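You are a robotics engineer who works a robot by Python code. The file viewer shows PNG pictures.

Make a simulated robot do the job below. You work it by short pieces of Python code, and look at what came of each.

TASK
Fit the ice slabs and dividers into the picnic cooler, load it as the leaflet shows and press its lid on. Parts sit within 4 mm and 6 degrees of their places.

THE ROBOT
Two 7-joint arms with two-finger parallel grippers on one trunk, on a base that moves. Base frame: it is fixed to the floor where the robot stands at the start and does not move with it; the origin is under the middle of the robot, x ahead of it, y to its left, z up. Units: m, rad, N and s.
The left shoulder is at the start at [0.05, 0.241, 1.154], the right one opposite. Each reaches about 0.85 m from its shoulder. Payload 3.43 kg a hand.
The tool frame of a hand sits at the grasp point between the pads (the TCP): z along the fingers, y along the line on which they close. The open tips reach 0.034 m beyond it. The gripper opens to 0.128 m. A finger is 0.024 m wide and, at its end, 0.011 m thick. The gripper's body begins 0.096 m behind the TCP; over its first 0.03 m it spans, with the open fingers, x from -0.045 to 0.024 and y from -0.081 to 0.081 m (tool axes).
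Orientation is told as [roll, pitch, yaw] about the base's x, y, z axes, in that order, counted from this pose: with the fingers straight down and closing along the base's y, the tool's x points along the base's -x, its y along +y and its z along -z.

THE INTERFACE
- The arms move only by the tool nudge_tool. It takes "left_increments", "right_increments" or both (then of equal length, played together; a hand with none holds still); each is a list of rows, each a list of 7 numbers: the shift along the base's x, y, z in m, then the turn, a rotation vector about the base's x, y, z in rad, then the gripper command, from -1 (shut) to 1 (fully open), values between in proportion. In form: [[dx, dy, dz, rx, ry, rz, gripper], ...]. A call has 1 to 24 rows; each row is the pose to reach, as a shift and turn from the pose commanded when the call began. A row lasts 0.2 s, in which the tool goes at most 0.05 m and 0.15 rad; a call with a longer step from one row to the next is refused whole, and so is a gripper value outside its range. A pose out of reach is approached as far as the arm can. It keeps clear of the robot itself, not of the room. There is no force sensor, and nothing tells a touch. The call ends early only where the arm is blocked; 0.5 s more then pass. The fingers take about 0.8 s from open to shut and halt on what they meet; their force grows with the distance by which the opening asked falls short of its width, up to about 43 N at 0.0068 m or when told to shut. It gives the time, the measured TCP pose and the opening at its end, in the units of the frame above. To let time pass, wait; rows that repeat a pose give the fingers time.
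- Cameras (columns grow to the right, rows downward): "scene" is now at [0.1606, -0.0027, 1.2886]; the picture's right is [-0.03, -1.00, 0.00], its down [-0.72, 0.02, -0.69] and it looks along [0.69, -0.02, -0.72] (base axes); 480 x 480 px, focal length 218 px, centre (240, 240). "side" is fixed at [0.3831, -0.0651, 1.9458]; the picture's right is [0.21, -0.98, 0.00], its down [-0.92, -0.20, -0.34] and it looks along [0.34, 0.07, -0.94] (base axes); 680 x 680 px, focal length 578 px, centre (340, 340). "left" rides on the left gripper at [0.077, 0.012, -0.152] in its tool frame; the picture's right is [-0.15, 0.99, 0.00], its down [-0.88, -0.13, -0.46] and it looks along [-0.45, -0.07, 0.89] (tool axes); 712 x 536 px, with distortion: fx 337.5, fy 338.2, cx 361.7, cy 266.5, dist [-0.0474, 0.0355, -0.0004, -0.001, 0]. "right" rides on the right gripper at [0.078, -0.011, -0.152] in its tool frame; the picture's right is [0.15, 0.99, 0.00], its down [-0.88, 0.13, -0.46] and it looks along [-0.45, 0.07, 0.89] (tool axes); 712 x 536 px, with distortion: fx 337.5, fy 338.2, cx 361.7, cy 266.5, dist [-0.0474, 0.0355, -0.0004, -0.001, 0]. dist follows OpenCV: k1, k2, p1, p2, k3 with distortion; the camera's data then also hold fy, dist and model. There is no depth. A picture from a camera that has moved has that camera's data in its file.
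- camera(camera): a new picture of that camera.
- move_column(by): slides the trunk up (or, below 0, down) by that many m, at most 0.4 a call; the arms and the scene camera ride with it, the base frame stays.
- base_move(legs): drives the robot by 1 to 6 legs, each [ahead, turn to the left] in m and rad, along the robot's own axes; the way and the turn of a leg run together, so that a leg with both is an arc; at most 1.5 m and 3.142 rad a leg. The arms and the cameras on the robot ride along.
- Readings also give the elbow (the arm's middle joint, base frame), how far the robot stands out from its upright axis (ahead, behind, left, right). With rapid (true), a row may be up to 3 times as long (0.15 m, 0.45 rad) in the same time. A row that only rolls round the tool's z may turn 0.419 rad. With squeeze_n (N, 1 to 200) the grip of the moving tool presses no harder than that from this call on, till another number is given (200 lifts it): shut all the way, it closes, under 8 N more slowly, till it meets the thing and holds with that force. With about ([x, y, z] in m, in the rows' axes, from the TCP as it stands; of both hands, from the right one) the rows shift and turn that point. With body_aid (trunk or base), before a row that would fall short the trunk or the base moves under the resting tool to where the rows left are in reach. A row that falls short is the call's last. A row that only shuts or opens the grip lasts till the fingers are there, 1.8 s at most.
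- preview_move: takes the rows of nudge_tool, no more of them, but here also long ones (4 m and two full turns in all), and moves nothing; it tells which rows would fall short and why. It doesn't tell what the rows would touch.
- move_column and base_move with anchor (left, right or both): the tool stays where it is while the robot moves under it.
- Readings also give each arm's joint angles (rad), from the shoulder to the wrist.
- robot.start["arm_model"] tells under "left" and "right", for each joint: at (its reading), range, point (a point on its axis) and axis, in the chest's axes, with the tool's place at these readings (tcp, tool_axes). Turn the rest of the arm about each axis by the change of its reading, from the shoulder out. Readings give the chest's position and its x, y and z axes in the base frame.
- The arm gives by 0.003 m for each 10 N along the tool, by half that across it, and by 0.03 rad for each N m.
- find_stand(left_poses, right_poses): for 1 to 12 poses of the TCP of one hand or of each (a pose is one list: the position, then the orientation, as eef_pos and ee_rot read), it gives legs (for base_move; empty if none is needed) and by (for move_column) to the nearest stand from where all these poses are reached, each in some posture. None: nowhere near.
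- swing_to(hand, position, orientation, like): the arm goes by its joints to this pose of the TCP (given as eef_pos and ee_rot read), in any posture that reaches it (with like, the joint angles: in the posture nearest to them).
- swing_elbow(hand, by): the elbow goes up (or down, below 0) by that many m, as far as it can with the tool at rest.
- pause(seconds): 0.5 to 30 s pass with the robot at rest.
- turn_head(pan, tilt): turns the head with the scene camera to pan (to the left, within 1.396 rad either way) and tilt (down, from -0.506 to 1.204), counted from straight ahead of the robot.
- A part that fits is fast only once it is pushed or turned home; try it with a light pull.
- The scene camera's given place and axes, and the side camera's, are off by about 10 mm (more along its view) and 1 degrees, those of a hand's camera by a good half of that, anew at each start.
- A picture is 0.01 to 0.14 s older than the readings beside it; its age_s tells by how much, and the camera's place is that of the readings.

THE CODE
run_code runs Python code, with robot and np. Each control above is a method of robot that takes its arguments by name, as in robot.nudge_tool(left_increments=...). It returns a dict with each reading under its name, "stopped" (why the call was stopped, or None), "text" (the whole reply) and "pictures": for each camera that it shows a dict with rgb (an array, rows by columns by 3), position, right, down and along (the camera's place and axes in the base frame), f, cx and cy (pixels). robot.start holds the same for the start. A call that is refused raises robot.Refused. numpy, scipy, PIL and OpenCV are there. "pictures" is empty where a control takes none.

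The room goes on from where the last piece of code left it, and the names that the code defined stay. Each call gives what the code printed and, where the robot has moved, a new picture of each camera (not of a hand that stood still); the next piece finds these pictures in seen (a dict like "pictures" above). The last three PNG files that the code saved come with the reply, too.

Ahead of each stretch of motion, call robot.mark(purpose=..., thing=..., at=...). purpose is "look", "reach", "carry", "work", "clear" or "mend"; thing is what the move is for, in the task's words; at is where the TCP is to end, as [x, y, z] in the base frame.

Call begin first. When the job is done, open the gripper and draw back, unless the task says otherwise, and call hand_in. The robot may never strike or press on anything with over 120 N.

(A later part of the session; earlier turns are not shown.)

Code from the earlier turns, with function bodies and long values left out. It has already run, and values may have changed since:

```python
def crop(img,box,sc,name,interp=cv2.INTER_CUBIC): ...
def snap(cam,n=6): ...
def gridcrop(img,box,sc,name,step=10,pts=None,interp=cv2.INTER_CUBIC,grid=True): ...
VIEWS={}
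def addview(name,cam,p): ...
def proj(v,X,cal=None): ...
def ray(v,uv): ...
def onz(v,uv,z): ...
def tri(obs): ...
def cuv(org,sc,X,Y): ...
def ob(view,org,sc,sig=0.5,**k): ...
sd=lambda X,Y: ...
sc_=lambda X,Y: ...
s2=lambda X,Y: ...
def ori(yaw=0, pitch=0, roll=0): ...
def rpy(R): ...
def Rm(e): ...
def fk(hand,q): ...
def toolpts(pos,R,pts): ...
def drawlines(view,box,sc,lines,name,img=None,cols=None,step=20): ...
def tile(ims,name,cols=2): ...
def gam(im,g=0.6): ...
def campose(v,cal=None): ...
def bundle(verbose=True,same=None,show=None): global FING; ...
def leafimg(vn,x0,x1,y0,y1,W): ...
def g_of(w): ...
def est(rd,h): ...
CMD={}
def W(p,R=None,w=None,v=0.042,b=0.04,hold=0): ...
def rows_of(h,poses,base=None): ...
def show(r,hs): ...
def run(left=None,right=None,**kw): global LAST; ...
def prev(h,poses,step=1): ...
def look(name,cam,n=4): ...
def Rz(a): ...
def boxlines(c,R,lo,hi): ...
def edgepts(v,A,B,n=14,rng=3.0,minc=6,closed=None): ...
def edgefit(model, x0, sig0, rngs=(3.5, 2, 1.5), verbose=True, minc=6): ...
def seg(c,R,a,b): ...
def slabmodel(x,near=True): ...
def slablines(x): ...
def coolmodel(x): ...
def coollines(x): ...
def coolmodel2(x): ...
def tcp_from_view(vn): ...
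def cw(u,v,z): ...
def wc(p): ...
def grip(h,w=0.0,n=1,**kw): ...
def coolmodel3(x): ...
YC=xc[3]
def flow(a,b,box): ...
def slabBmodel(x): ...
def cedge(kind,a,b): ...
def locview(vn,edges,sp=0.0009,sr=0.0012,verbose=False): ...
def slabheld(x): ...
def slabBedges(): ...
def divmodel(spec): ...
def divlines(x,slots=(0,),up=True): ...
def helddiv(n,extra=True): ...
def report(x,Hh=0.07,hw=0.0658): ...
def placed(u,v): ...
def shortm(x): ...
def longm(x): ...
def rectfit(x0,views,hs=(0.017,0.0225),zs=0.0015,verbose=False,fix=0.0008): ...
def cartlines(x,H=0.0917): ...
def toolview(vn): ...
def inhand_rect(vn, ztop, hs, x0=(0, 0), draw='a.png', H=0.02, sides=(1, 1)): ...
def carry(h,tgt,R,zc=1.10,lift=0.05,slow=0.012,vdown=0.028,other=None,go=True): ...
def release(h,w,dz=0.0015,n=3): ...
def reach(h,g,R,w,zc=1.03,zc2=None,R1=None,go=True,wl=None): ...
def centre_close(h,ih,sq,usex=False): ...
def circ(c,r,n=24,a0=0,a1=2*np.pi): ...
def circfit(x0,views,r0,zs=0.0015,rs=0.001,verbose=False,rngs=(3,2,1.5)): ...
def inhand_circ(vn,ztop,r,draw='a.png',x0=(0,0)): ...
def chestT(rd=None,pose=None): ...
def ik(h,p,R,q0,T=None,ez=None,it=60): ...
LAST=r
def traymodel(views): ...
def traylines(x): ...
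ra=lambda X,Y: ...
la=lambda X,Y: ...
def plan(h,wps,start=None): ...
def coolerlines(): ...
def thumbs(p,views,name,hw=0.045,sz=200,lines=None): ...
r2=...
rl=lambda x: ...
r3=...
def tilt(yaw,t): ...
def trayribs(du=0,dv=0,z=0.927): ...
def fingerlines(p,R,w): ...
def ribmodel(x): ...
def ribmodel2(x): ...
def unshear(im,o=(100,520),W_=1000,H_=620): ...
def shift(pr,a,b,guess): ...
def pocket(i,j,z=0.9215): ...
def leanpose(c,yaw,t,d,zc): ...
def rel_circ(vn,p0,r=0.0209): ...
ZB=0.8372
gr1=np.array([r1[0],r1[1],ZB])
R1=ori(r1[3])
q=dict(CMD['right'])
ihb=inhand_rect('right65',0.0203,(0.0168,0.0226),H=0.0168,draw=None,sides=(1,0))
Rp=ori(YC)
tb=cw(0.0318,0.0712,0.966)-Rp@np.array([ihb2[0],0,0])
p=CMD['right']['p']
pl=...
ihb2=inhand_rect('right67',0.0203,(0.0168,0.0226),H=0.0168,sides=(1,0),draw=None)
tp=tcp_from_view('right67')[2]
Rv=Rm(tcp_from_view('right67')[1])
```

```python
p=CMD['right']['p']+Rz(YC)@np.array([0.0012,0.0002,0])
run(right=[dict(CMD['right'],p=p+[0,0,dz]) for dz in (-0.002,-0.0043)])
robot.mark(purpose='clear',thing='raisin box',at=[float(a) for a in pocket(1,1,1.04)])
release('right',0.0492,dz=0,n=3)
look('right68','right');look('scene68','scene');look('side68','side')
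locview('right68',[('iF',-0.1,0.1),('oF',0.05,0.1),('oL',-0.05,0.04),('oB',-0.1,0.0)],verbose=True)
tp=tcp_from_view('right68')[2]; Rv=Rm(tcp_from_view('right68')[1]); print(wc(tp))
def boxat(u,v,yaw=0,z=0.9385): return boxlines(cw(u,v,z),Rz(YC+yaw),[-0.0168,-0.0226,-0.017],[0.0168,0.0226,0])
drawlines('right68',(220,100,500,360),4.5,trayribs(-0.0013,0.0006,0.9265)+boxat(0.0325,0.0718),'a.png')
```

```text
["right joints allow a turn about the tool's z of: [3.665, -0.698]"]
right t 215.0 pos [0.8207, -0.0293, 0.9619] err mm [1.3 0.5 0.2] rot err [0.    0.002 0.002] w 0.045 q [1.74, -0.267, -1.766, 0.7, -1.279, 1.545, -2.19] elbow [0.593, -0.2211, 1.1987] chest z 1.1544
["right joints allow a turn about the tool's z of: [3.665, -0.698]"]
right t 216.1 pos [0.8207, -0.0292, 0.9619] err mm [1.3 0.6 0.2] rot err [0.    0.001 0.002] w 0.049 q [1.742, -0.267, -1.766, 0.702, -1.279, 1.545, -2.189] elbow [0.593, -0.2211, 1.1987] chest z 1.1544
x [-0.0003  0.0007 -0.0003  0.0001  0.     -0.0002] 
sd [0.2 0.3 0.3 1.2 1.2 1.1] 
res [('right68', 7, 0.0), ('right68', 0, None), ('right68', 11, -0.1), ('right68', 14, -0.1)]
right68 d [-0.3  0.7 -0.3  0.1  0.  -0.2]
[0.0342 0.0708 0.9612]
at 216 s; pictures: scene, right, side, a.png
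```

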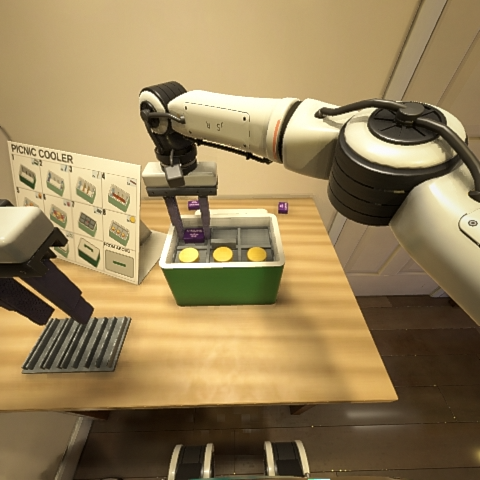

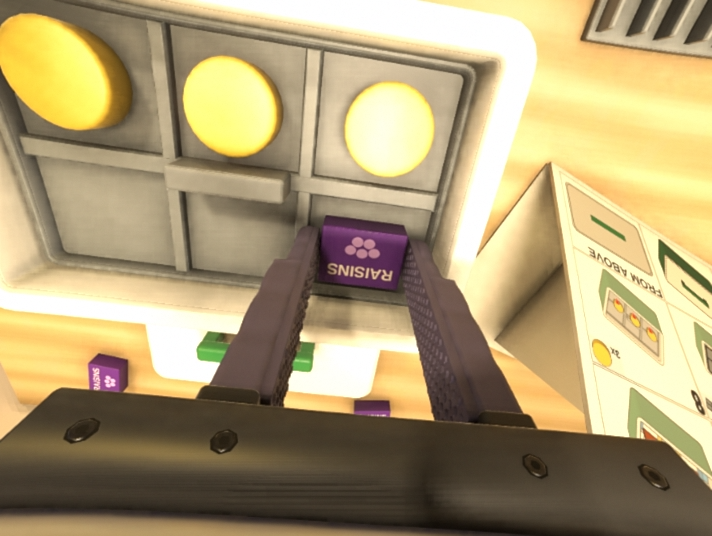

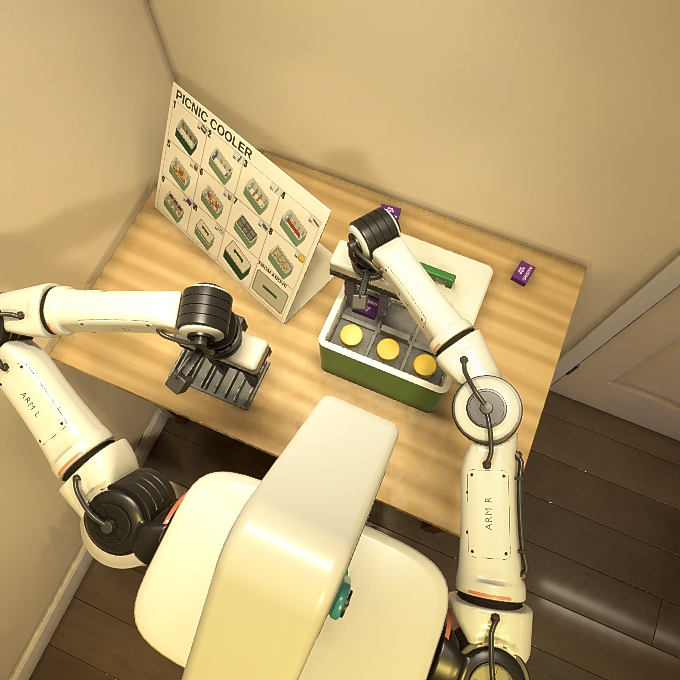

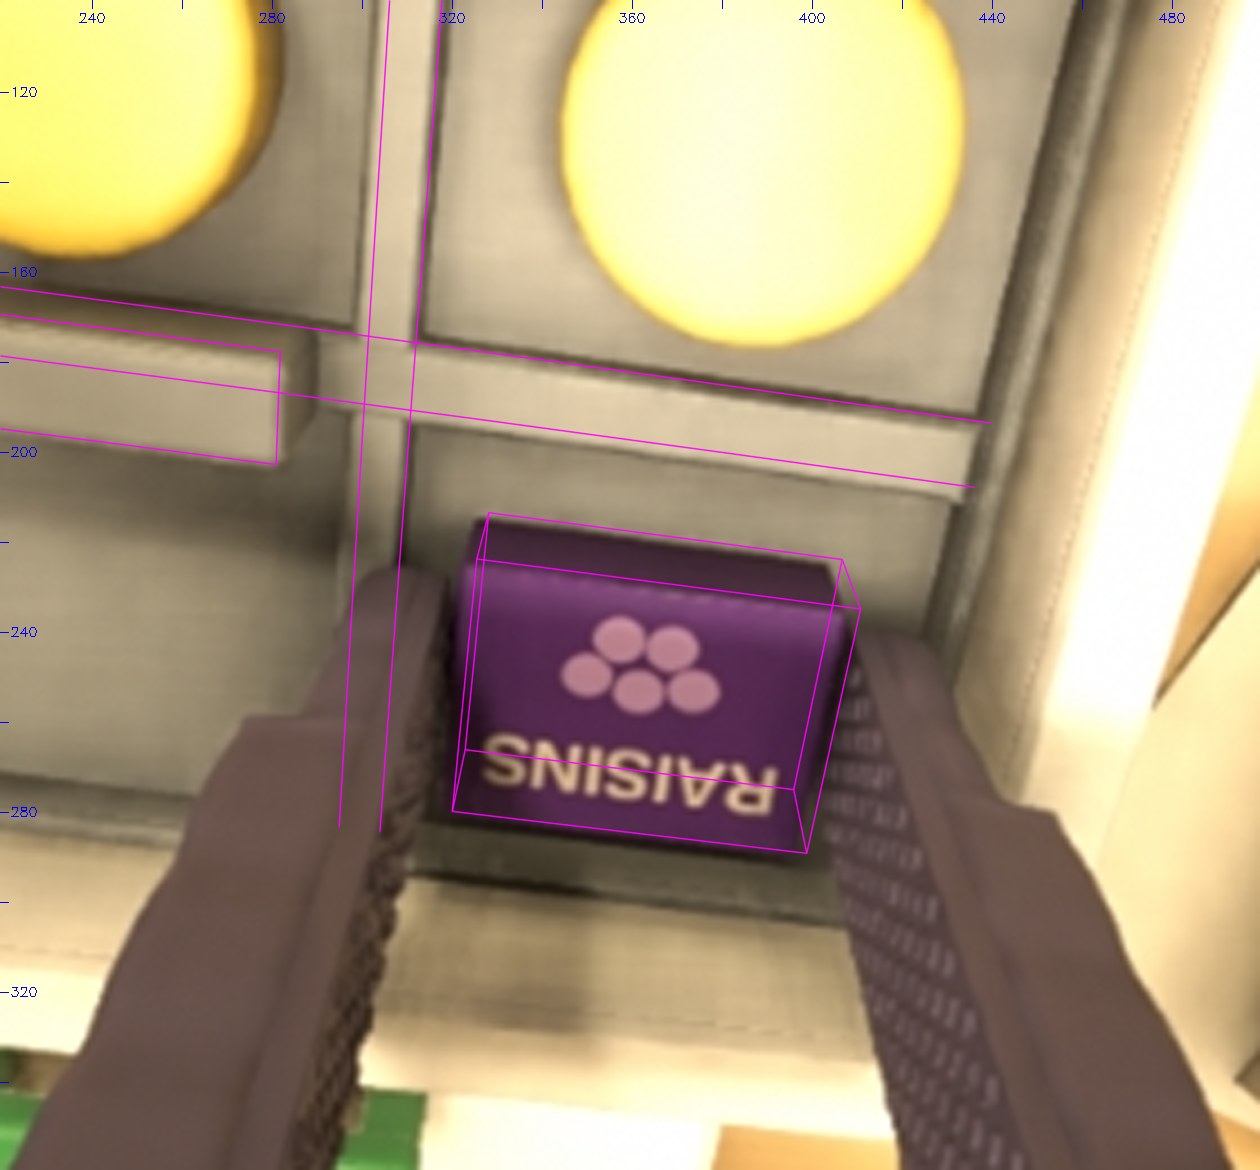

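```python
gridcrop(gam(VIEWS['right64']['rgb'],0.6),(330,0,712,260),3.4,'a.png',step=20)
gridcrop(gam(VIEWS['left55']['rgb'],0.6),(0,0,560,170),2.4,'b.png',step=20)
gridcrop(gam(VIEWS['scene64']['rgb'],0.6),(40,380,420,480),3.5,'c.png',step=20)
def P6(p,R): return [float(a) for a in p]+[float(a) for a in rpy(R)]
g2_,R2_=leanpose(r2,r2[3],0.45,0.008,0.8015)
poses=[P6(g2_,R2_),P6([r3[0],r3[1],0.837],ori(r3[3])),P6([0.965,-0.14,0.86],ori(YC-np.pi/2)),P6(cw(0,0,1.02),ori(YC-np.pi/2)),P6(pocket(1,-1,0.96),ori(YC))]
print(robot.find_stand(right_poses=poses)['text'])
g2v=[r2[0],r2[1],0.837]
print(robot.find_stand(right_poses=[P6(g2v,ori(r2[3]-np.pi/2))]+poses[1:])['text'])
print(robot.find_stand(right_poses=poses[1:])['text'])
```

```text
legs: [[0.0, 1.047]]
by: -0.1
legs: None
by: None
legs: [[0.0, 1.047]]
by: 0.0
at 216 s; pictures: scene, side, a.png, b.png, c.png
```

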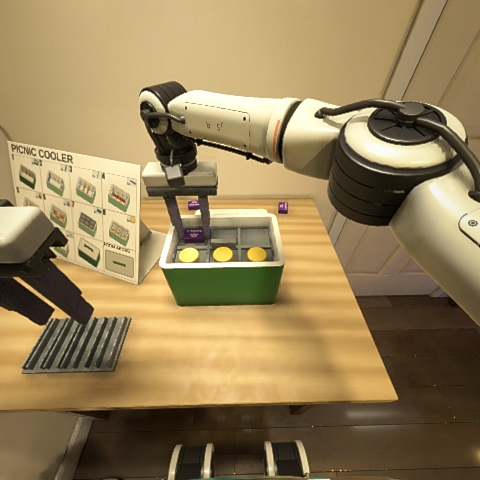

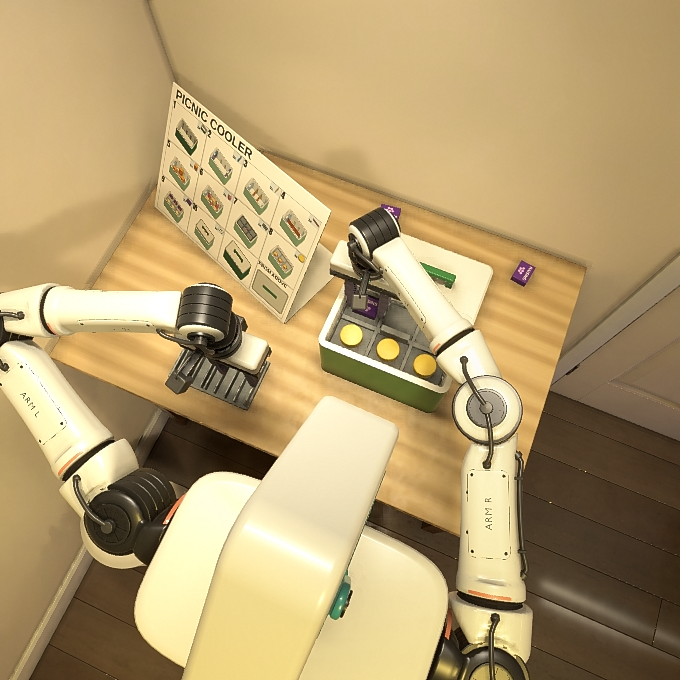

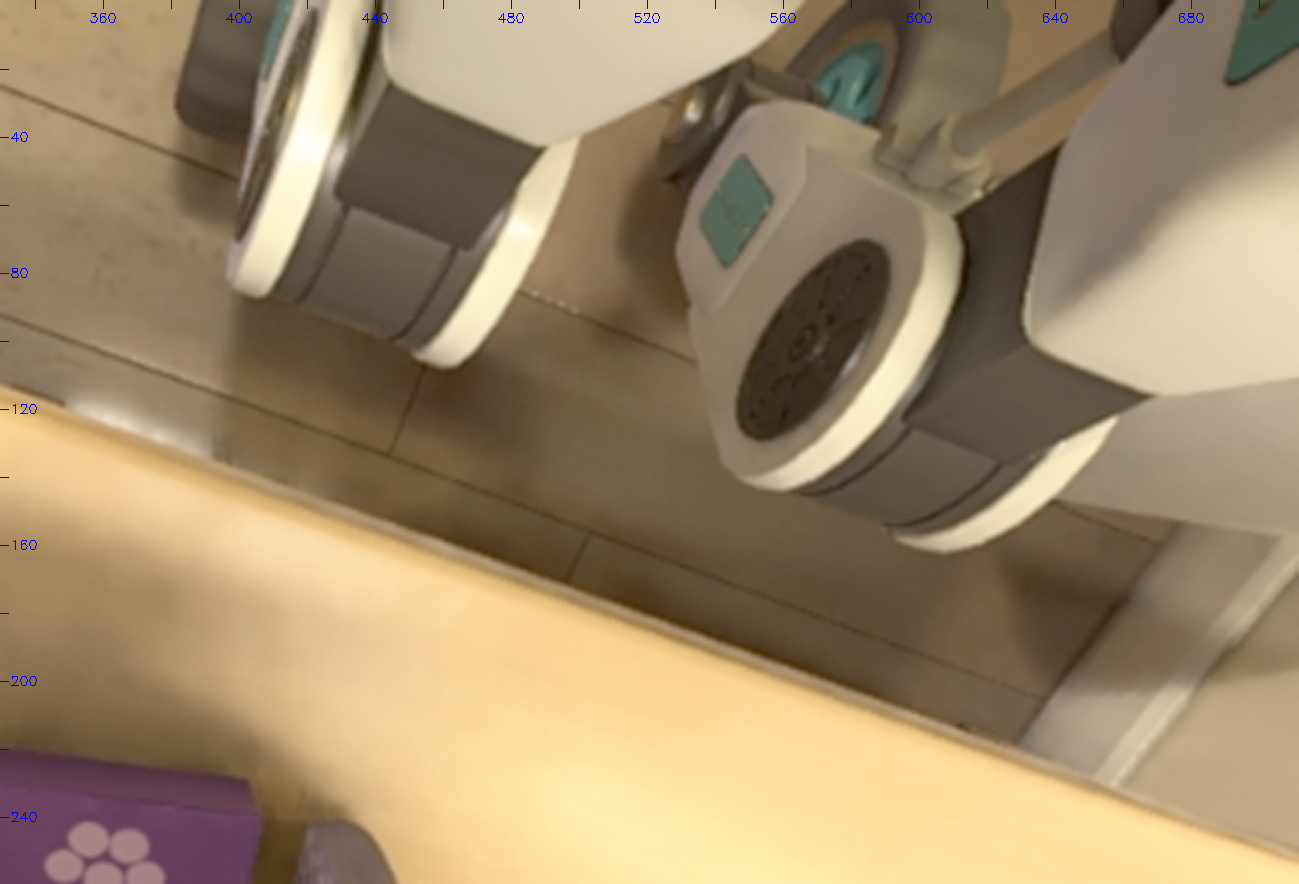

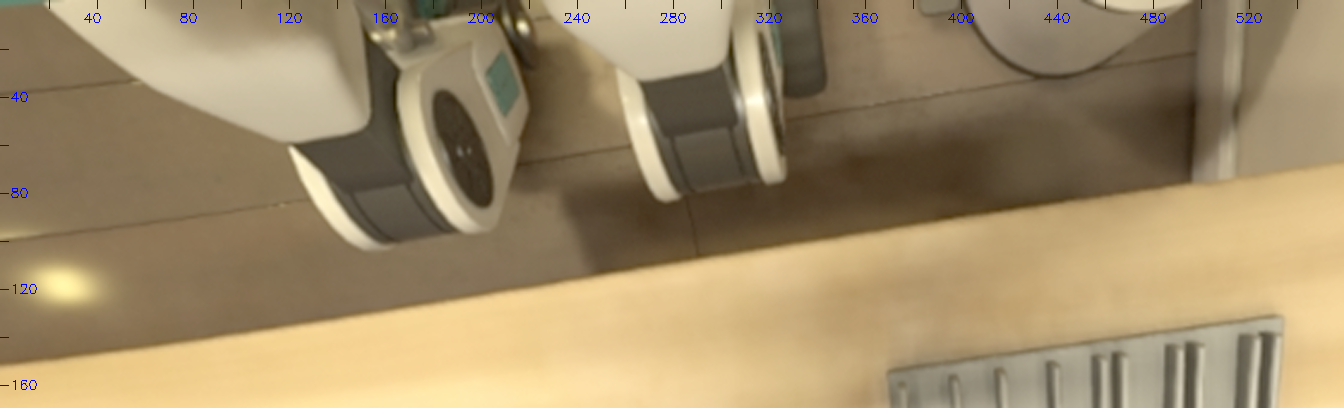

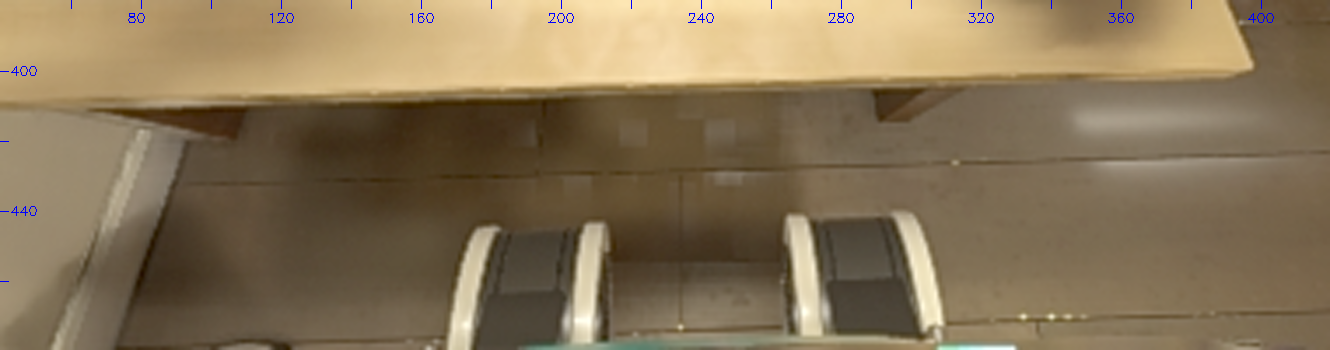

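```python
print(robot.find_stand(right_poses=[poses[2]])['text'])
print(robot.find_stand(right_poses=[P6([0.93,-0.14,0.86],ori(YC-np.pi/2))])['text'])
print(robot.find_stand(right_poses=[P6([0.97,-0.34,0.84],ori(YC-np.pi/2))])['text'])
print('table back corners',onz('side64',np.array([[586.,266],[268,150],[499,551]]),0.8))
print('tent foot',onz('side64',np.array([[345.,265],[287,322]]),0.8))
q0=np.array(LAST['right_joint angles'])
for h in (0.45,0.6,0.75,0.865):
    T=chestT(pose=(0.2797,-0.027,h)); print('heading',h)
    g2_,R2_=leanpose(r2,r2[3],0.35,0.008,0.8015)
    q=q0.copy()
    for nm,p,R in (('hover',cw(0.06,-0.1,1.04),ori(YC)),('r3',[r3[0],r3[1],0.837],ori(r3[3]+np.pi/2)),('r3 place',pocket(1,-1,0.961),ori(YC-np.pi/2)),('r2',g2_,R2_),('r2 place',pocket(1,0,0.961),tilt(YC,0.35)),('lid',[0.965,-0.14,0.86],ori(YC-np.pi/2)),('lid on',cw(0,0,1.02),ori(YC-np.pi/2)),('lid up',cw(0,0,1.07),ori(YC-np.pi/2))):
        q,e,er,pts_=ik('right',p,R,q,T=T,ez=p[2]+0.28); print('  ',nm,np.round(q,2),round(e,4),round(er,3),np.round(pts_[3],3))
tile([gam(VIEWS['right42']['rgb'],0.6)[:,:200],gam(VIEWS['right43']['rgb'],0.6)[:,:200],gam(VIEWS['left19']['rgb'],0.6)[:,512:],gam(VIEWS['left7']['rgb'],0.6)[:,512:],gam(VIEWS['left4']['rgb'],0.6)[:,512:]],'a.png',cols=5)
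```

```text
legs: [[0.0, 1.047]]
by: 0.0
legs: [[0.0, 1.047]]
by: 0.0
legs: [[0.0, -1.571], [0.075, 0.0], [0.0, 2.618]]
by: -0.1
table back corners [[ 1.0705 -0.4787  0.8   ]
 [ 1.2202  0.2814  0.8   ]
 [ 0.4439 -0.3623  0.8   ]]
tent foot [[0.9609 0.0392 0.8   ]
 [0.8033 0.1313 0.8   ]]
heading 0.45
   hover [ 2.67  1.12 -2.55  1.83 -1.16  1.54 -2.02] 0.0 0.0 [ 0.621 -0.434  1.276]
   r3 [ 1.49  0.81 -1.98  0.36 -1.15  1.36 -2.82] 0.0 0.0 [ 0.725 -0.314  1.128]
   r3 place [ 2.38  1.17 -2.39  1.98 -1.33  1.41 -0.26] 0.0 0.0 [ 0.644 -0.43   1.241]
   r2 [ 1.45  0.17 -2.29  0.13 -1.02  1.02 -2.64] 0.0063 0.032 [ 0.72  -0.125  1.105]
   r2 place [ 2.12  0.99 -2.11  2.15 -1.71  1.41 -1.39] 0.0 0.0 [ 0.684 -0.377  1.241]
   lid [ 1.52  0.82 -1.69  1.07 -1.53  1.42 -0.68] 0.0 0.0 [ 0.725 -0.316  1.141]
   lid on [ 2.42  0.9  -2.31  1.93 -1.11  1.4  -0.14] 0.0 0.0 [ 0.661 -0.37   1.299]
   lid up [ 2.65  0.77 -2.49  1.86 -0.91  1.38 -0.26] 0.0 0.0 [ 0.631 -0.355  1.35 ]
heading 0.6
   hover [ 2.9   1.5  -2.55  1.95 -1.37  1.87 -1.92] 0.0001 0.0 [ 0.651 -0.439  1.183]
   r3 [ 1.45  1.18 -1.75  0.71 -1.38  1.35 -2.68] 0.0 0.0 [ 0.725 -0.353  1.134]
   r3 place [ 2.67  1.52 -2.55  2.1  -1.47  1.65 -0.22] 0.0 0.0 [ 0.654 -0.437  1.171]
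   r2 [ 1.47  0.61 -1.78  0.65 -1.66  1.08 -2.36] 0.0 0.0 [ 0.766 -0.182  1.123]
   r2 place [ 2.43  1.19 -2.43  2.28 -1.72  1.43 -1.36] 0.0 0.0 [ 0.694 -0.379  1.24 ]
   lid [ 1.5   1.11 -1.66  1.27 -1.56  1.42 -0.62] 0.0 0.0 [ 0.737 -0.331  1.142]
   lid on [ 2.69  1.11 -2.55  2.06 -1.16  1.46 -0.08] 0.0 0.0 [ 0.677 -0.377  1.281]
   lid up [ 2.8   1.04 -2.55  1.99 -1.04  1.54 -0.13] 0.0 0.0 [ 0.664 -0.374  1.305]
heading 0.75
   hover [ 0.53  2.23 -0.56  2.03 -1.04  1.39 -2.15] 0.0 0.0 [ 0.596 -0.406  1.319]
   r3 [ 0.66  1.43 -0.76  0.86 -1.6   1.43 -2.66] 0.0 0.0 [ 0.723 -0.36   1.117]
   r3 place [ 0.74  1.96 -0.78  2.2  -1.34  1.41 -0.3 ] 0.0 0.0 [ 0.635 -0.424  1.241]
   r2 [ 1.38  0.95 -1.57  0.95 -1.85  1.15 -2.24] 0.0 0.0 [ 0.786 -0.212  1.116]
   r2 place [ 0.08  1.85 -0.09  2.4  -1.73  1.43 -1.36] 0.0 0.0 [ 0.693 -0.379  1.241]
   lid [ 1.28  1.38 -1.41  1.42 -1.61  1.44 -0.59] 0.0 0.0 [ 0.741 -0.337  1.135]
   lid on [ 2.88  1.5  -2.55  2.18 -1.32  1.8   0.03] 0.0001 0.0 [ 0.709 -0.378  1.183]
   lid up [ 2.95  1.4  -2.5   2.1  -1.19  1.86  0.02] 0.0001 0.001 [ 0.708 -0.372  1.214]
heading 0.865
   hover [ 0.74  2.36 -0.81  2.07 -1.03  1.39 -2.2 ] 0.0 0.0 [ 0.584 -0.393  1.319]
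   r3 [ 1.87  1.66 -2.15  0.91 -1.42  1.34 -2.68] 0.0 0.0 [ 0.727 -0.353  1.14 ]
   r3 place [ 1.03  2.13 -1.08  2.25 -1.34  1.41 -0.35] 0.0 0.0 [ 0.622 -0.416  1.24 ]
   r2 [ 1.29  1.17 -1.47  1.1  -1.88  1.16 -2.19] 0.0 0.0 [ 0.794 -0.222  1.117]
   r2 place [ 0.71  1.95 -0.73  2.47 -1.73  1.42 -1.39] 0.0 0.0 [ 0.683 -0.378  1.24 ]
   lid [ 0.9   1.58 -1.09  1.5  -1.55  1.38 -0.6 ] 0.0 0.0 [ 0.742 -0.334  1.153]
   lid on [ 0.53  2.13 -0.44  2.25 -1.1   1.39 -0.15] 0.0 0.0 [ 0.657 -0.368  1.3  ]
   lid up [ 0.45  2.33 -0.34  2.17 -0.89  1.38 -0.29] 0.0 0.0 [ 0.623 -0.35   1.35 ]
at 216 s; pictures: scene, side, a.png
```

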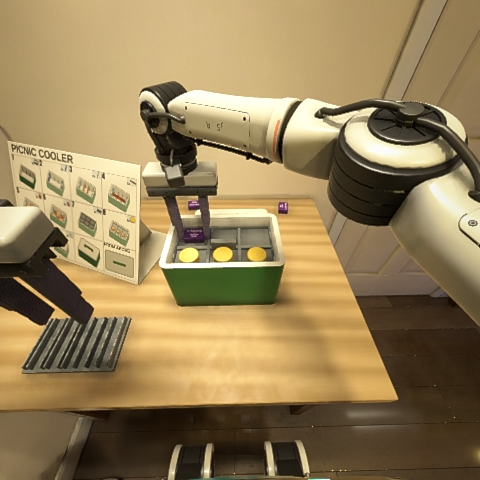

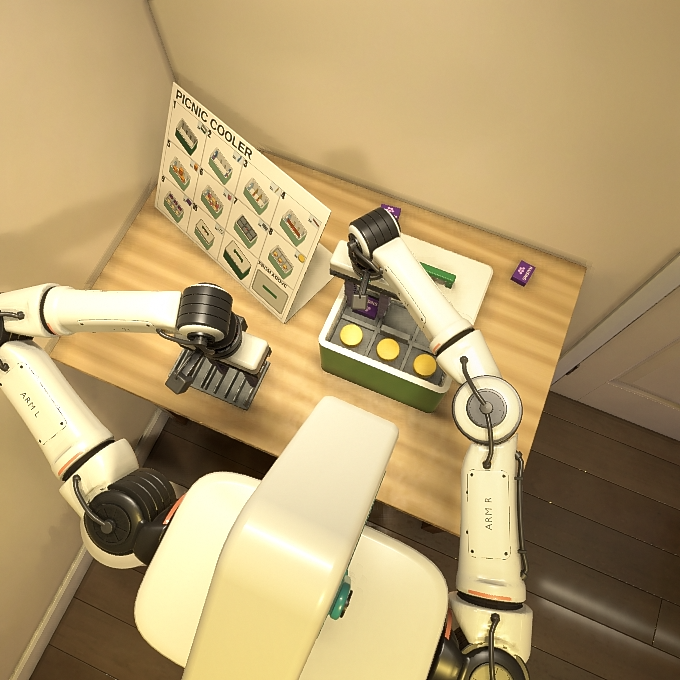

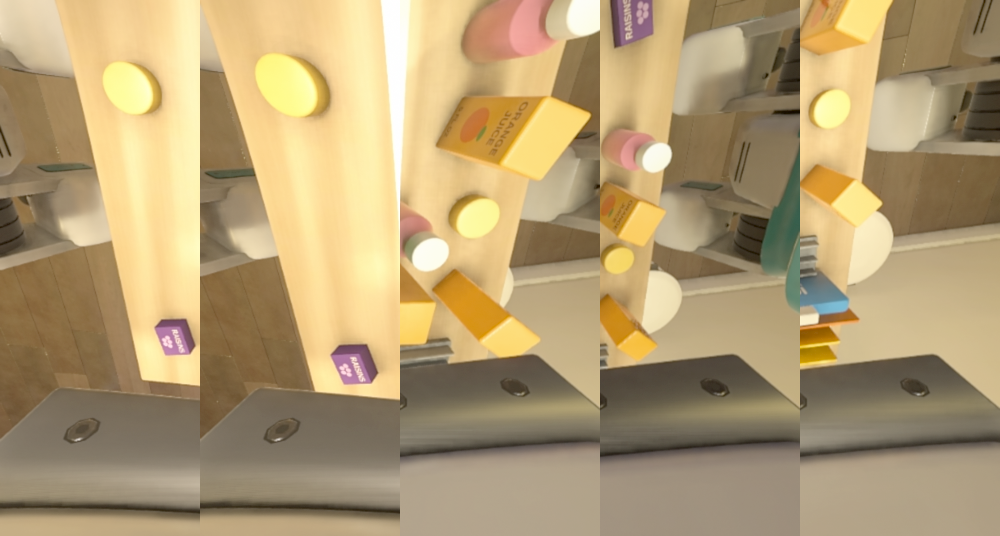

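```python
def rot(im): return im
tile([gridcrop(gam(VIEWS[k]['rgb'],0.55),(520,0,712,380),2.6,None,step=20) for k in ('left7','left4','left8')],'a.png',cols=3)
tile([gridcrop(gam(VIEWS[k]['rgb'],0.55),(0,0,192,380),2.6,None,step=20) for k in ('right42','right43','right40')],'b.png',cols=3)
tile([gridcrop(gam(VIEWS[k]['rgb'],0.55),(0,0,712,240),2,None,step=20) for k in ('left25','left28')],'c.png',cols=1)
for k in ('left7','left4','left8','right42','right40','left25','left28'): print(k,np.round(campose(VIEWS[k])[0],3))
```

```text
left7 [ 0.731 -0.269  1.24 ]
left4 [ 0.769 -0.077  1.242]
left8 [ 0.732 -0.266  1.086]
right42 [ 0.776 -0.012  1.153]
right40 [ 0.596 -0.309  0.986]
left25 [0.52  0.05  1.071]
left28 [ 0.511 -0.025  1.07 ]
at 216 s; pictures: a.png, b.png, c.png
```

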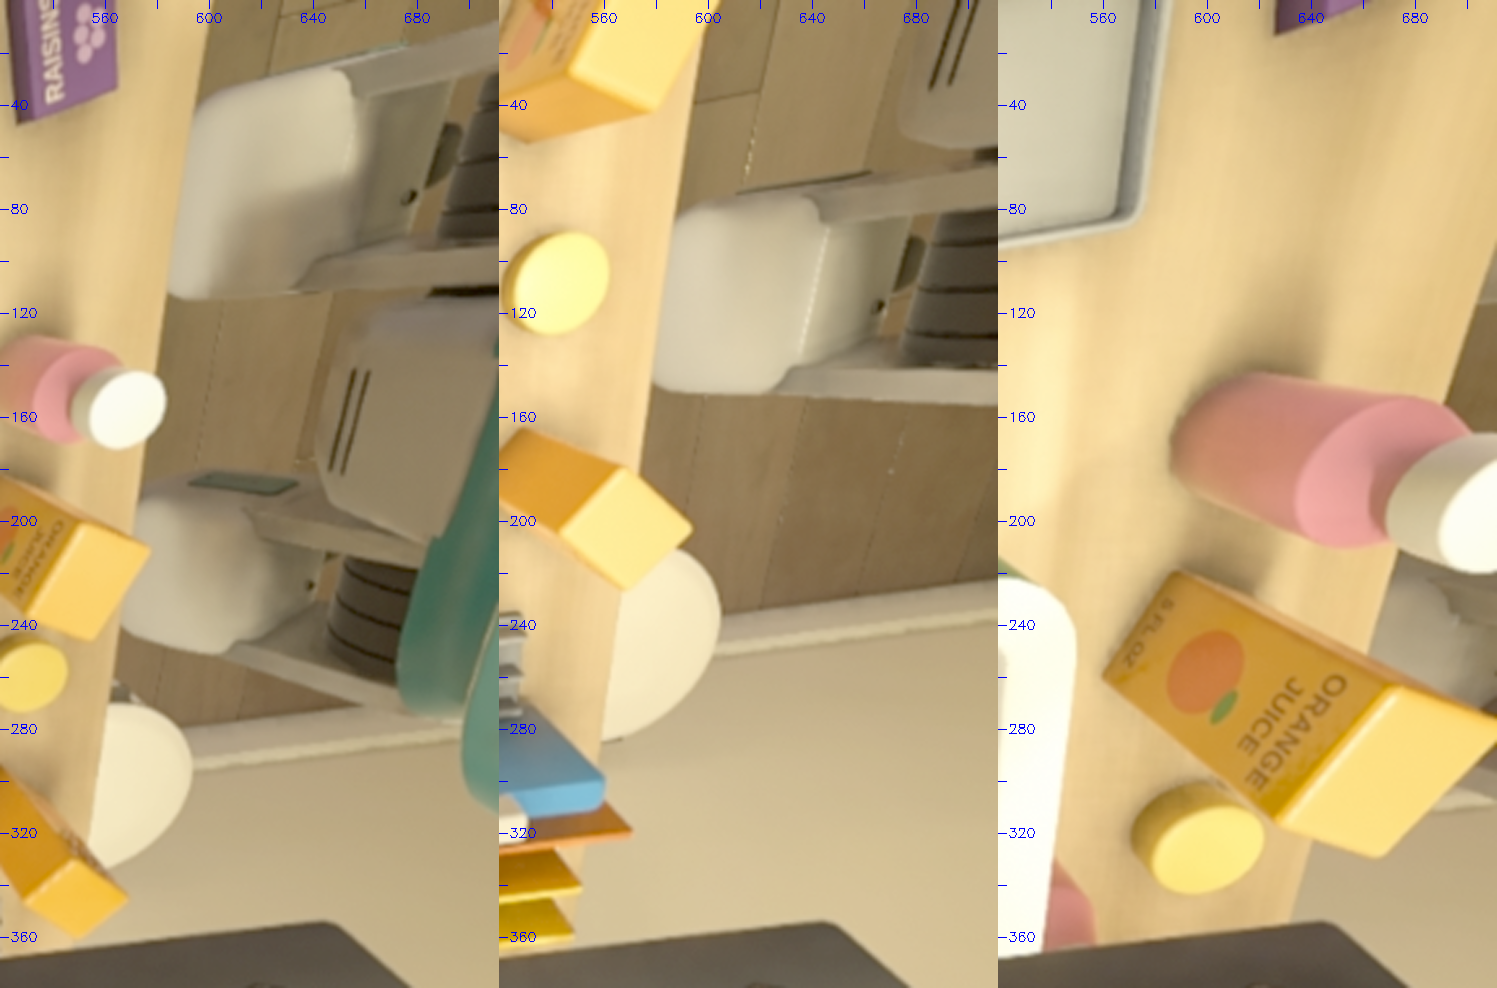

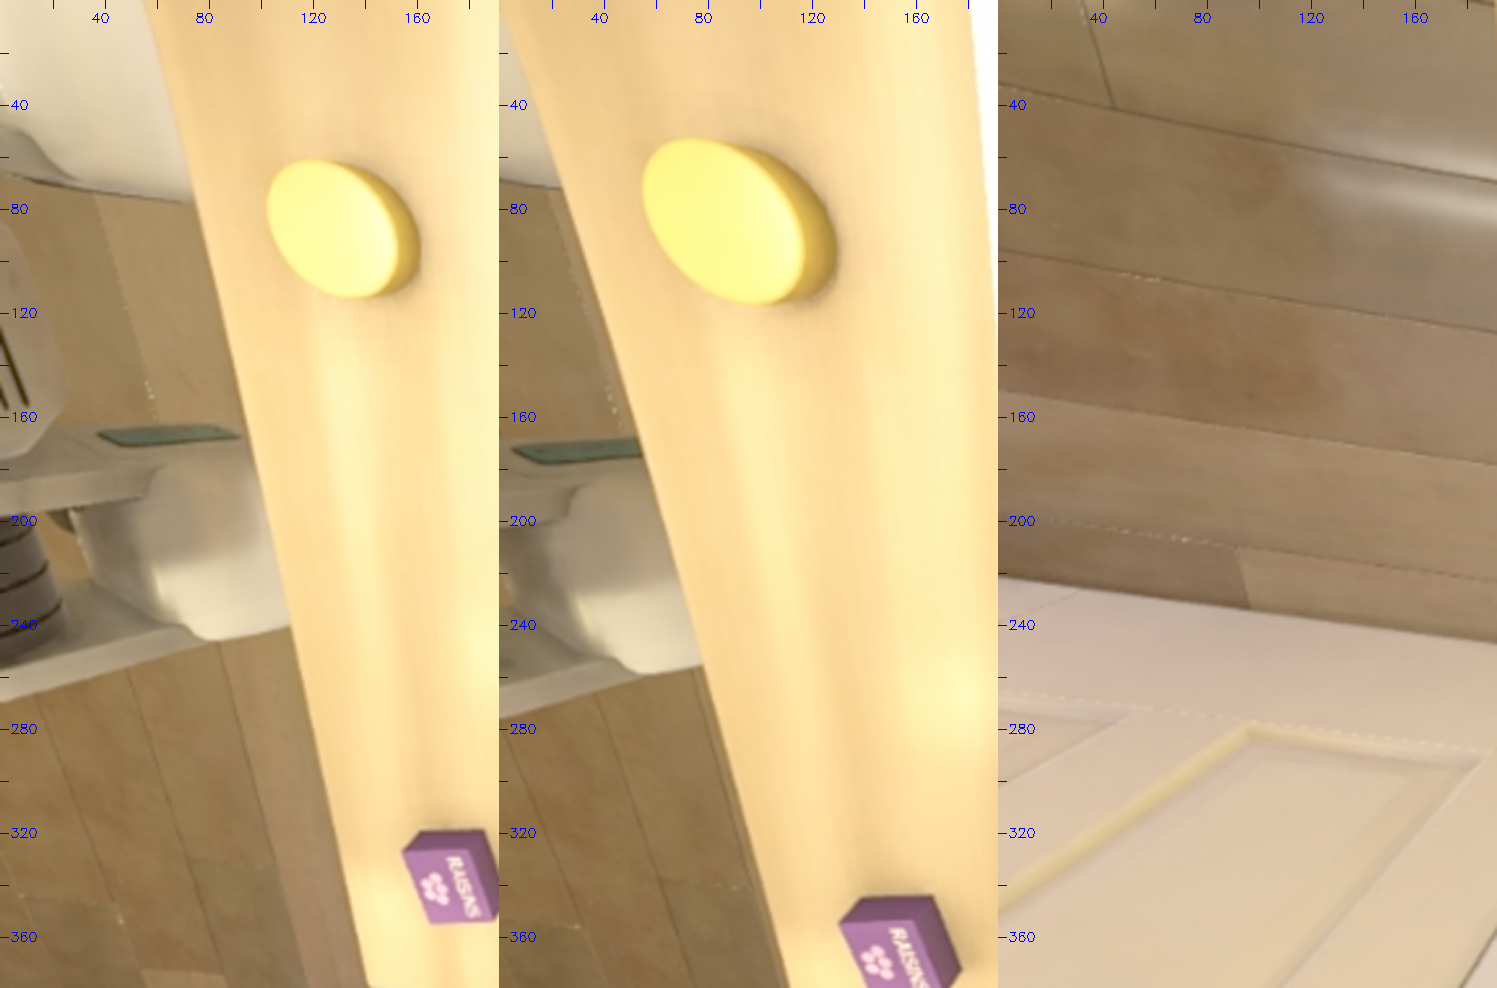

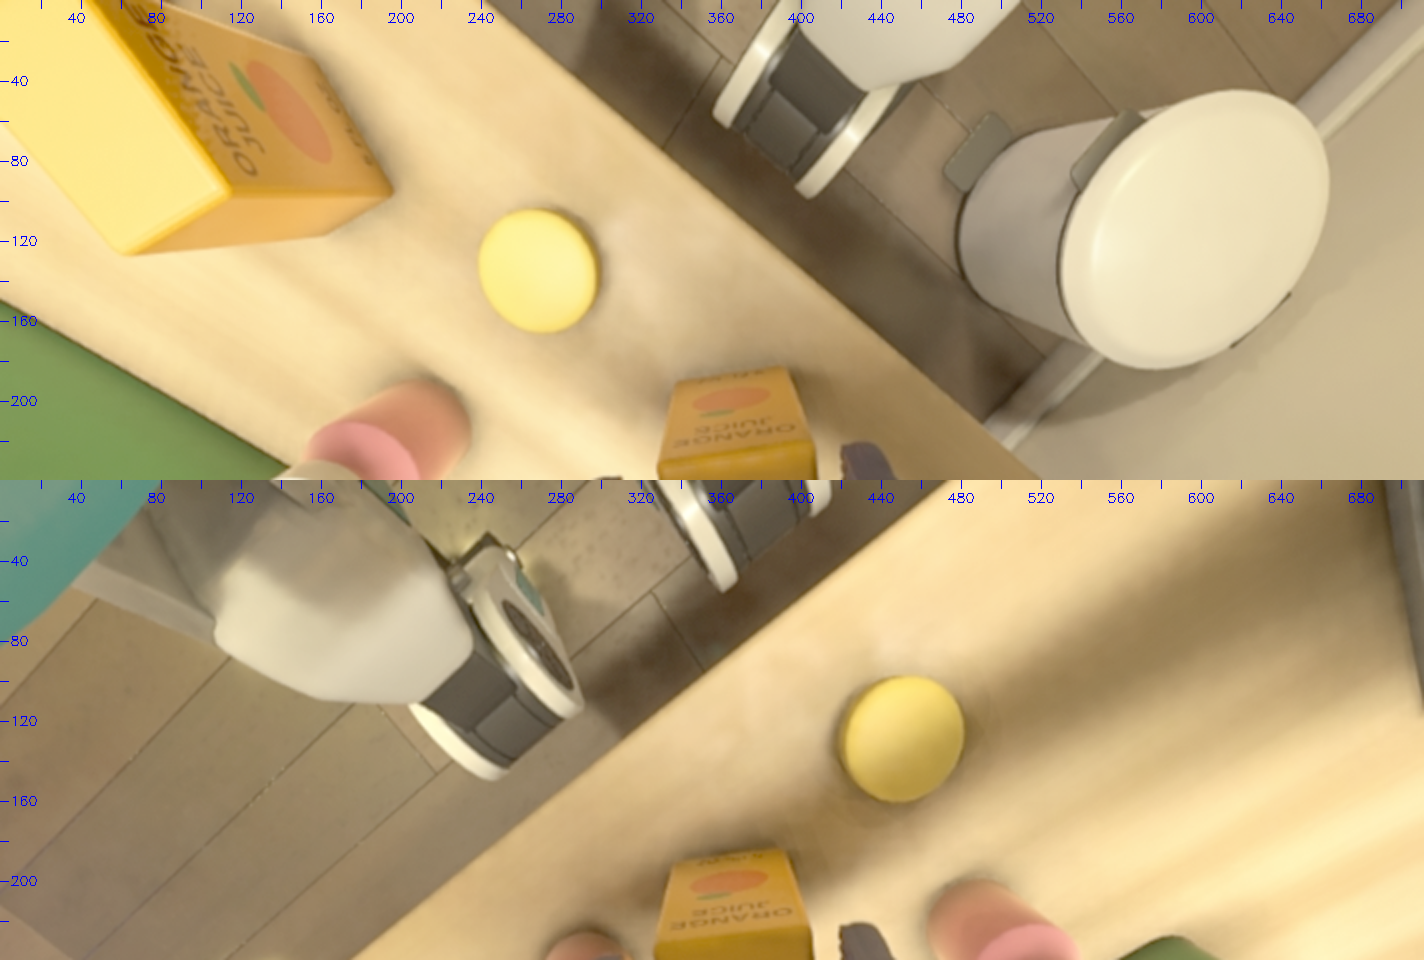

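```python
c0,C0=chestT(); c0=np.array([c0[0],c0[1],0])
def loc(X): return np.round(C0.T@(X-c0),3)
def T_(obs): 
    X=tri([(v,np.array(uv,float)) for v,uv in obs]); return X,[round(float(np.linalg.norm(proj(v,X)-uv)),1) for v,uv in obs]
for nm,obs in {'Rknee out':[('scene64',(298,441)),('left28',(247,149)),('right64',(404,87)),('left55',(157,103))],
 'Lknee out':[('scene64',(179,445)),('right64',(608,162)),('left55',(323,76)),('left25',(404,97))],
 'Rthigh low out':[('left28',(205,110)),('right64',(445,22)),('left55',(122,59))],
 'Rthigh up out':[('left28',(108,78)),('left7',(648,26)),('right42',(80,245)),('right43',(55,258))],
 'Lthigh up in':[('left4',(642,77)),('left7',(620,197))],
 'R hip motor':[('left7',(690,88)),('right42',(20,197))],
 'L hip motor':[('left7',(652,215)),('left4',(690,82))],
 'pelvis':[('left7',(650,181)),('left4',(685,32))],
 'bin lid':[('left25',(600,112)),('left7',(560,298)),('left4',(566,246))],
 'pedal':[('left25',(490,77)),('left55',(390,0))]}.items():
    X,e=T_(obs); print(nm,np.round(X,3),loc(X),e)
print('pedal on floor',onz('left25',np.array([478.,85]),0.03), 'bin foot',onz('left25',np.array([480.,115]),0.0))
print('leg feet',onz('scene64',np.array([[291.,414],[299,414],[105,419]]),0.0))
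print('wheels',loc(onz('right64',np.array([385.,35]),0.08)),loc(onz('left55',np.array([342.,38]),0.08)))
```

```text
Rknee out [ 0.422 -0.228  0.429] [ 0.173 -0.174  0.429] [1.5, 1.9, 2.4, 1.7]
Lknee out [0.486 0.114 0.434] [0.174 0.175 0.434] [1.7, 0.9, 1.9, 1.6]
Rthigh low out [ 0.355 -0.202  0.51 ] [ 0.102 -0.16   0.51 ] [2.8, 0.3, 3.1]
Rthigh up out [ 0.287 -0.217  0.627] [ 0.038 -0.187  0.627] [2.5, 3.2, 0.4, 2.0]
Lthigh up in [0.329 0.043 0.63 ] [0.033 0.076 0.63 ] [1.3, 1.1]
R hip motor [ 0.266 -0.121  0.669] [-0.    -0.096  0.669] [5.5, 6.1]
L hip motor [0.322 0.058 0.702] [0.023 0.09  0.702] [1.0, 1.3]
pelvis [ 0.333 -0.007  0.703] [0.046 0.028 0.703] [1.8, 2.5]
bin lid [0.313 0.498 0.321] [-0.066  0.521  0.321] [4.0, 2.6, 1.0]
pedal [0.357 0.305 0.176] [0.013 0.339 0.176] [7.2, 7.2]
pedal on floor [0.345  0.3263 0.03  ] bin foot [0.4016 0.3853 0.    ]
leg feet [[ 0.5009 -0.3156  0.    ]
 [ 0.4931 -0.3521  0.    ]
 [ 0.6631  0.5297  0.    ]]
wheels [ 0.073 -0.213  0.08 ] [0.073 0.213 0.08 ]
at 216 s; pictures: none, as the robot has not moved
```

```python
def plane(v,a,b):
    p,d1=ray(v,np.array(a,float)); _,d2=ray(v,np.array(b,float)); n=np.cross(d1,d2); n/=np.linalg.norm(n); return C0.T@n, n@(p-c0)
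n1,k1=plane('left7',(706,150),(674,245)); n2,k2=plane('left28',(2,80),(79,2))
for y in (-0.1,0,0.1): print(y,np.linalg.solve([[n1[0],n1[2]],[n2[0],n2[2]]],[k1-n1[1]*y,k2-n2[1]*y]))
for uv in ((675,268),(700,308)):
    p,d=ray('left7',np.array(uv,float)); pl_=C0.T@(p-c0); dl=C0.T@d
    print([np.round(pl_+dl*(x-pl_[0])/dl[0],3) for x in (0.08,0.12)])
print([loc(onz('side64',np.array(uv,float),1.17)) for uv in ((440,575),(447,600),(420,545),(380,527))])
for fw,th in ((0.025,0.5),(0.025,0.6),(0.04,0.5),(0.0,0.7)):
    h=-0.182+th; hm=-0.182+th/2
    T=chestT(pose=(0.2797+fw*np.cos(hm),-0.027+fw*np.sin(hm),h)); print('move',fw,th)
    g2_,R2_=leanpose(r2,r2[3],0.47,0.008,0.8015); g3_,R3_=leanpose(r3,r3[3]+np.pi/2,0.0,0.0116,0.803)
    q=q0.copy()
    for nm,p,R in (('hover',cw(0.06,-0.05,1.04),ori(YC)),('r3',g3_,R3_),('r3 place',pocket(1,-1,0.961),ori(YC-np.pi/2)),('r2',g2_,R2_),('r2 place',pocket(1,0,0.961),tilt(YC,0.47)),('lid',[0.965,-0.14,0.86],ori(YC-np.pi/2)),('lid on',cw(0,0,1.02),ori(YC-np.pi/2)),('lid up',cw(0,0,1.07),ori(YC-np.pi/2))):
        q,e,er,pts_=ik('right',p,R,q,T=T,ez=p[2]+0.27); print('  ',nm,np.round(q,2),round(e,4),round(er,3),np.round(pts_[3],3))
```

```text
-0.1 [0.0862 0.8234]
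0 [0.0964 0.8325]
0.1 [0.1067 0.8417]
[array([0.08 , 0.118, 0.825]), array([0.12 , 0.091, 0.866])]
[array([0.08 , 0.153, 0.874]), array([0.12 , 0.122, 0.91 ])]
[array([ 0.129, -0.153,  1.17 ]), array([ 0.106, -0.17 ,  1.17 ]), array([ 0.152, -0.119,  1.17 ]), array([ 0.153, -0.064,  1.17 ])]
move 0.025 0.5
   hover [ 2.41  0.82 -2.32  1.75 -1.06  1.43 -1.96] 0.0 0.0 [ 0.646 -0.395  1.31 ]
   r3 [ 1.39  0.67 -1.46  0.39 -1.63  1.45 -2.76] 0.0 0.0 [ 0.722 -0.329  1.112]
   r3 place [ 2.09  1.04 -2.06  1.96 -1.35  1.45 -0.22] 0.0 0.0 [ 0.654 -0.437  1.23 ]
   r2 [ 1.44  0.14 -1.81  0.39 -1.7   0.99 -2.38] 0.0 0.0 [ 0.726 -0.164  1.109]
   r2 place [ 1.95  0.82 -1.93  2.19 -1.86  1.49 -1.26] 0.0 0.0 [ 0.696 -0.375  1.231]
   lid [ 1.48  0.65 -1.61  1.04 -1.59  1.46 -0.67] 0.0 0.0 [ 0.726 -0.32   1.13 ]
   lid on [ 2.23  0.78 -2.07  1.9  -1.14  1.43 -0.1 ] 0.0 0.0 [ 0.672 -0.375  1.289]
   lid up [ 2.46  0.69 -2.24  1.83 -0.94  1.42 -0.21] 0.0 0.0 [ 0.643 -0.363  1.34 ]
move 0.025 0.6
   hover [ 2.59  0.94 -2.49  1.85 -1.06  1.43 -1.93] 0.0 0.0 [ 0.652 -0.399  1.31 ]
   r3 [ 1.35  0.94 -1.44  0.67 -1.61  1.44 -2.65] 0.0 0.0 [ 0.722 -0.364  1.113]
   r3 place [ 2.29  1.19 -2.27  2.06 -1.36  1.45 -0.2 ] 0.0 0.0 [ 0.659 -0.439  1.23 ]
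   r2 [ 1.42  0.43 -1.67  0.75 -1.93  1.06 -2.19] 0.0 0.0 [ 0.755 -0.208  1.109]
   r2 place [ 2.02  0.96 -2.01  2.29 -1.86  1.51 -1.22] 0.0 0.0 [ 0.709 -0.375  1.231]
   lid [ 1.47  0.84 -1.59  1.19 -1.6   1.46 -0.61] 0.0 0.0 [ 0.738 -0.334  1.131]
   lid on [ 2.36  0.91 -2.19  1.99 -1.14  1.43 -0.06] 0.0 0.0 [ 0.682 -0.378  1.289]
   lid up [ 2.6   0.8  -2.37  1.92 -0.95  1.42 -0.17] 0.0 0.0 [ 0.652 -0.367  1.34 ]
move 0.04 0.5
   hover [ 2.43  0.85 -2.32  1.81 -1.06  1.43 -1.92] 0.0 0.0 [ 0.656 -0.402  1.31 ]
   r3 [ 1.37  0.8  -1.43  0.64 -1.65  1.45 -2.64] 0.0 0.0 [ 0.722 -0.366  1.11 ]
   r3 place [ 2.11  1.07 -2.07  2.03 -1.35  1.45 -0.18] 0.0 0.0 [ 0.664 -0.442  1.23 ]
   r2 [ 1.43  0.25 -1.7   0.63 -1.89  1.04 -2.24] 0.0 0.0 [ 0.747 -0.198  1.109]
   r2 place [ 1.95  0.82 -1.92  2.24 -1.86  1.51 -1.22] 0.0 0.0 [ 0.71  -0.375  1.231]
   lid [ 1.48  0.69 -1.6   1.14 -1.6   1.46 -0.61] 0.0 0.0 [ 0.737 -0.333  1.13 ]
   lid on [ 2.24  0.8  -2.06  1.95 -1.14  1.43 -0.05] 0.0 0.0 [ 0.684 -0.379  1.289]
   lid up [ 2.48  0.71 -2.22  1.88 -0.95  1.42 -0.17] 0.0 0.0 [ 0.655 -0.368  1.34 ]
move 0.0 0.7
   hover [ 2.66  1.08 -2.55  1.83 -1.14  1.51 -1.93] 0.0 0.0 [ 0.651 -0.401  1.285]
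   r3 [ 1.41  1.01 -1.64  0.56 -1.44  1.39 -2.72] 0.0 0.0 [ 0.723 -0.341  1.124]
   r3 place [ 2.56  1.28 -2.55  2.04 -1.36  1.46 -0.25] 0.0 0.0 [ 0.647 -0.434  1.227]
   r2 [ 1.41  0.54 -1.65  0.74 -1.92  1.05 -2.22] 0.0 0.0 [ 0.75  -0.201  1.109]
   r2 place [ 2.14  1.09 -2.15  2.29 -1.87  1.49 -1.26] 0.0 0.0 [ 0.695 -0.375  1.23 ]
   lid [ 1.45  0.95 -1.57  1.17 -1.6   1.46 -0.65] 0.0 0.0 [ 0.731 -0.325  1.131]
   lid on [ 2.51  1.   -2.38  1.99 -1.14  1.43 -0.1 ] 0.0 0.0 [ 0.67  -0.374  1.289]
   lid up [ 2.73  0.87 -2.55  1.92 -0.95  1.42 -0.21] 0.0 0.0 [ 0.642 -0.363  1.338]
at 216 s; pictures: none, as the robot has not moved
```

```python
print('left wall skirting',onz('left55',np.array([[497.,30],[497,70]]),0.0),onz('left25',np.array([[495.,205],[680,18]]),0.0))
p=CMD['right']['p']
hv=cw(0.11,-0.13,1.035)
pl=plan('right',[W(p+[0,0,0.02],v=0.01,b=0),W([p[0],p[1],1.035],v=0.03,b=0.025),W(hv,ori(r3[3]+np.pi/2),0.052)])
prev('right',pl)
robot.mark(purpose='clear',thing='raisin box',at=[float(a) for a in hv])
run(right=pl)
look('right69','right');look('scene69','scene');look('side69','side')
```

```text
left wall skirting [[0.51   0.61   0.    ]
 [0.6125 0.5949 0.    ]] [[ 0.6017  0.5896  0.    ]
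 [-0.0148  0.7117  0.    ]]
10 rows: every row is in reach
["right joints allow a turn about the tool's z of: [5.411, -0.524]"]
right t 218.5 pos [0.8543, -0.2418, 1.0367] err mm [-2.7  0.1  1.7] rot err [-0.002  0.002 -0.002] w 0.0521 q [1.859, 0.138, -1.782, 0.764, -1.251, 1.665, -2.361] elbow [0.5772, -0.3481, 1.2378] chest z 1.1543
at 219 s; pictures: scene, right, side
```

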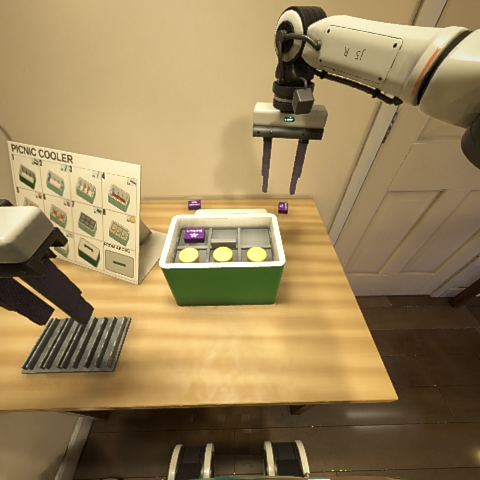

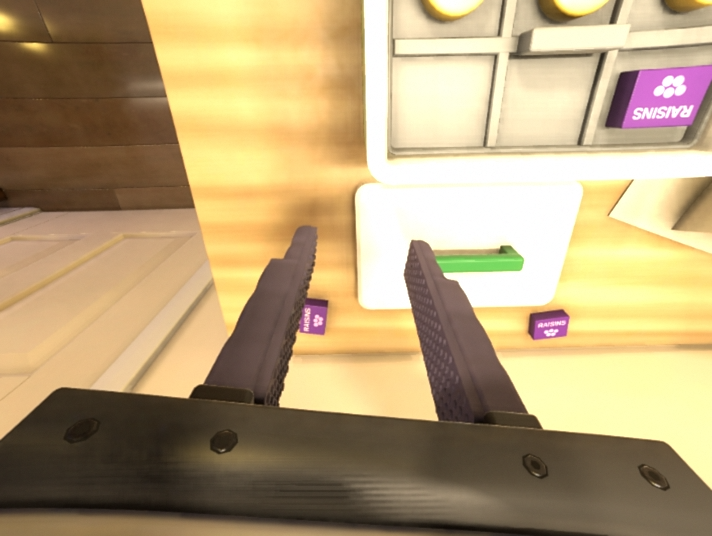

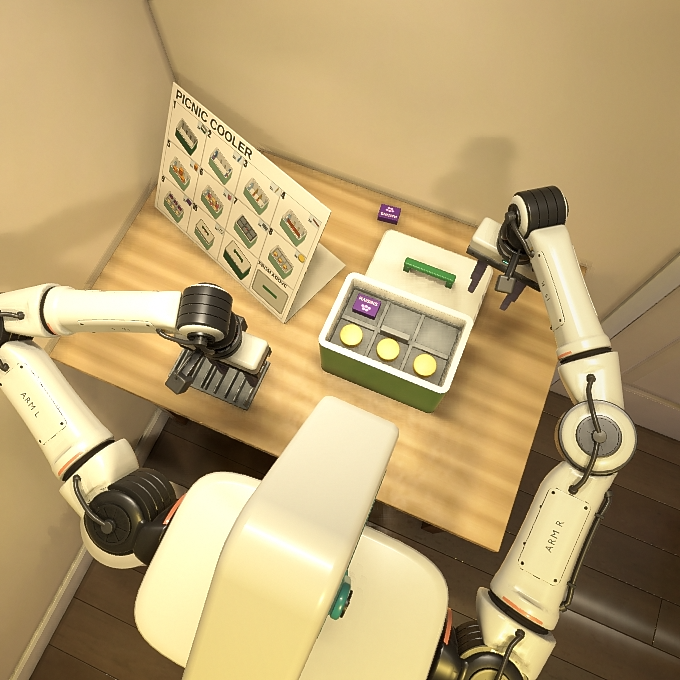

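```python
robot.mark(purpose='reach',thing='raisin box',at=[float(r3[0]),float(r3[1]),0.837])
r=robot.base_move(legs=[[0.045,0.52]],anchor='right'); LAST=r
print(r['stopped']); print(r['text'])
```

```text
None
clock: 223.6
left_eef_pos: [0.5336, 0.2988, 1.0352]
left_ee_rot: [-0.002, -0.006, 0.331]
left_width: 0.0455
left_joint angles: [2.046, 1.107, -1.611, 2.332, -1.154, 1.696, -1.901]
left_elbow: [0.3373, 0.5236, 1.2215]
right_eef_pos: [0.8532, -0.241, 1.0347]
right_ee_rot: [0.001, -0.002, -0.349]
right_width: 0.0521
right_joint angles: [2.128, 1.194, -1.885, 1.763, -1.335, 1.733, -1.899]
right_elbow: [0.6547, -0.4607, 1.2178]
trunk travel left (down, up): [-0.325, 0.076]
robot x, y, heading: [0.3282, -0.0236, 0.338]
stands out: [0.486, 0.28, 0.567, 0.587]
chest position: [0.3261, -0.0209, 1.1539]
chest axes: [[0.9442, 0.3294, 0.0001], [-0.3294, 0.9442, 0.0], [-0.0001, -0.0001, 1.0]]
head pan, tilt: [-0.03, 0.81]
at 224 s; pictures: scene, left, side
```

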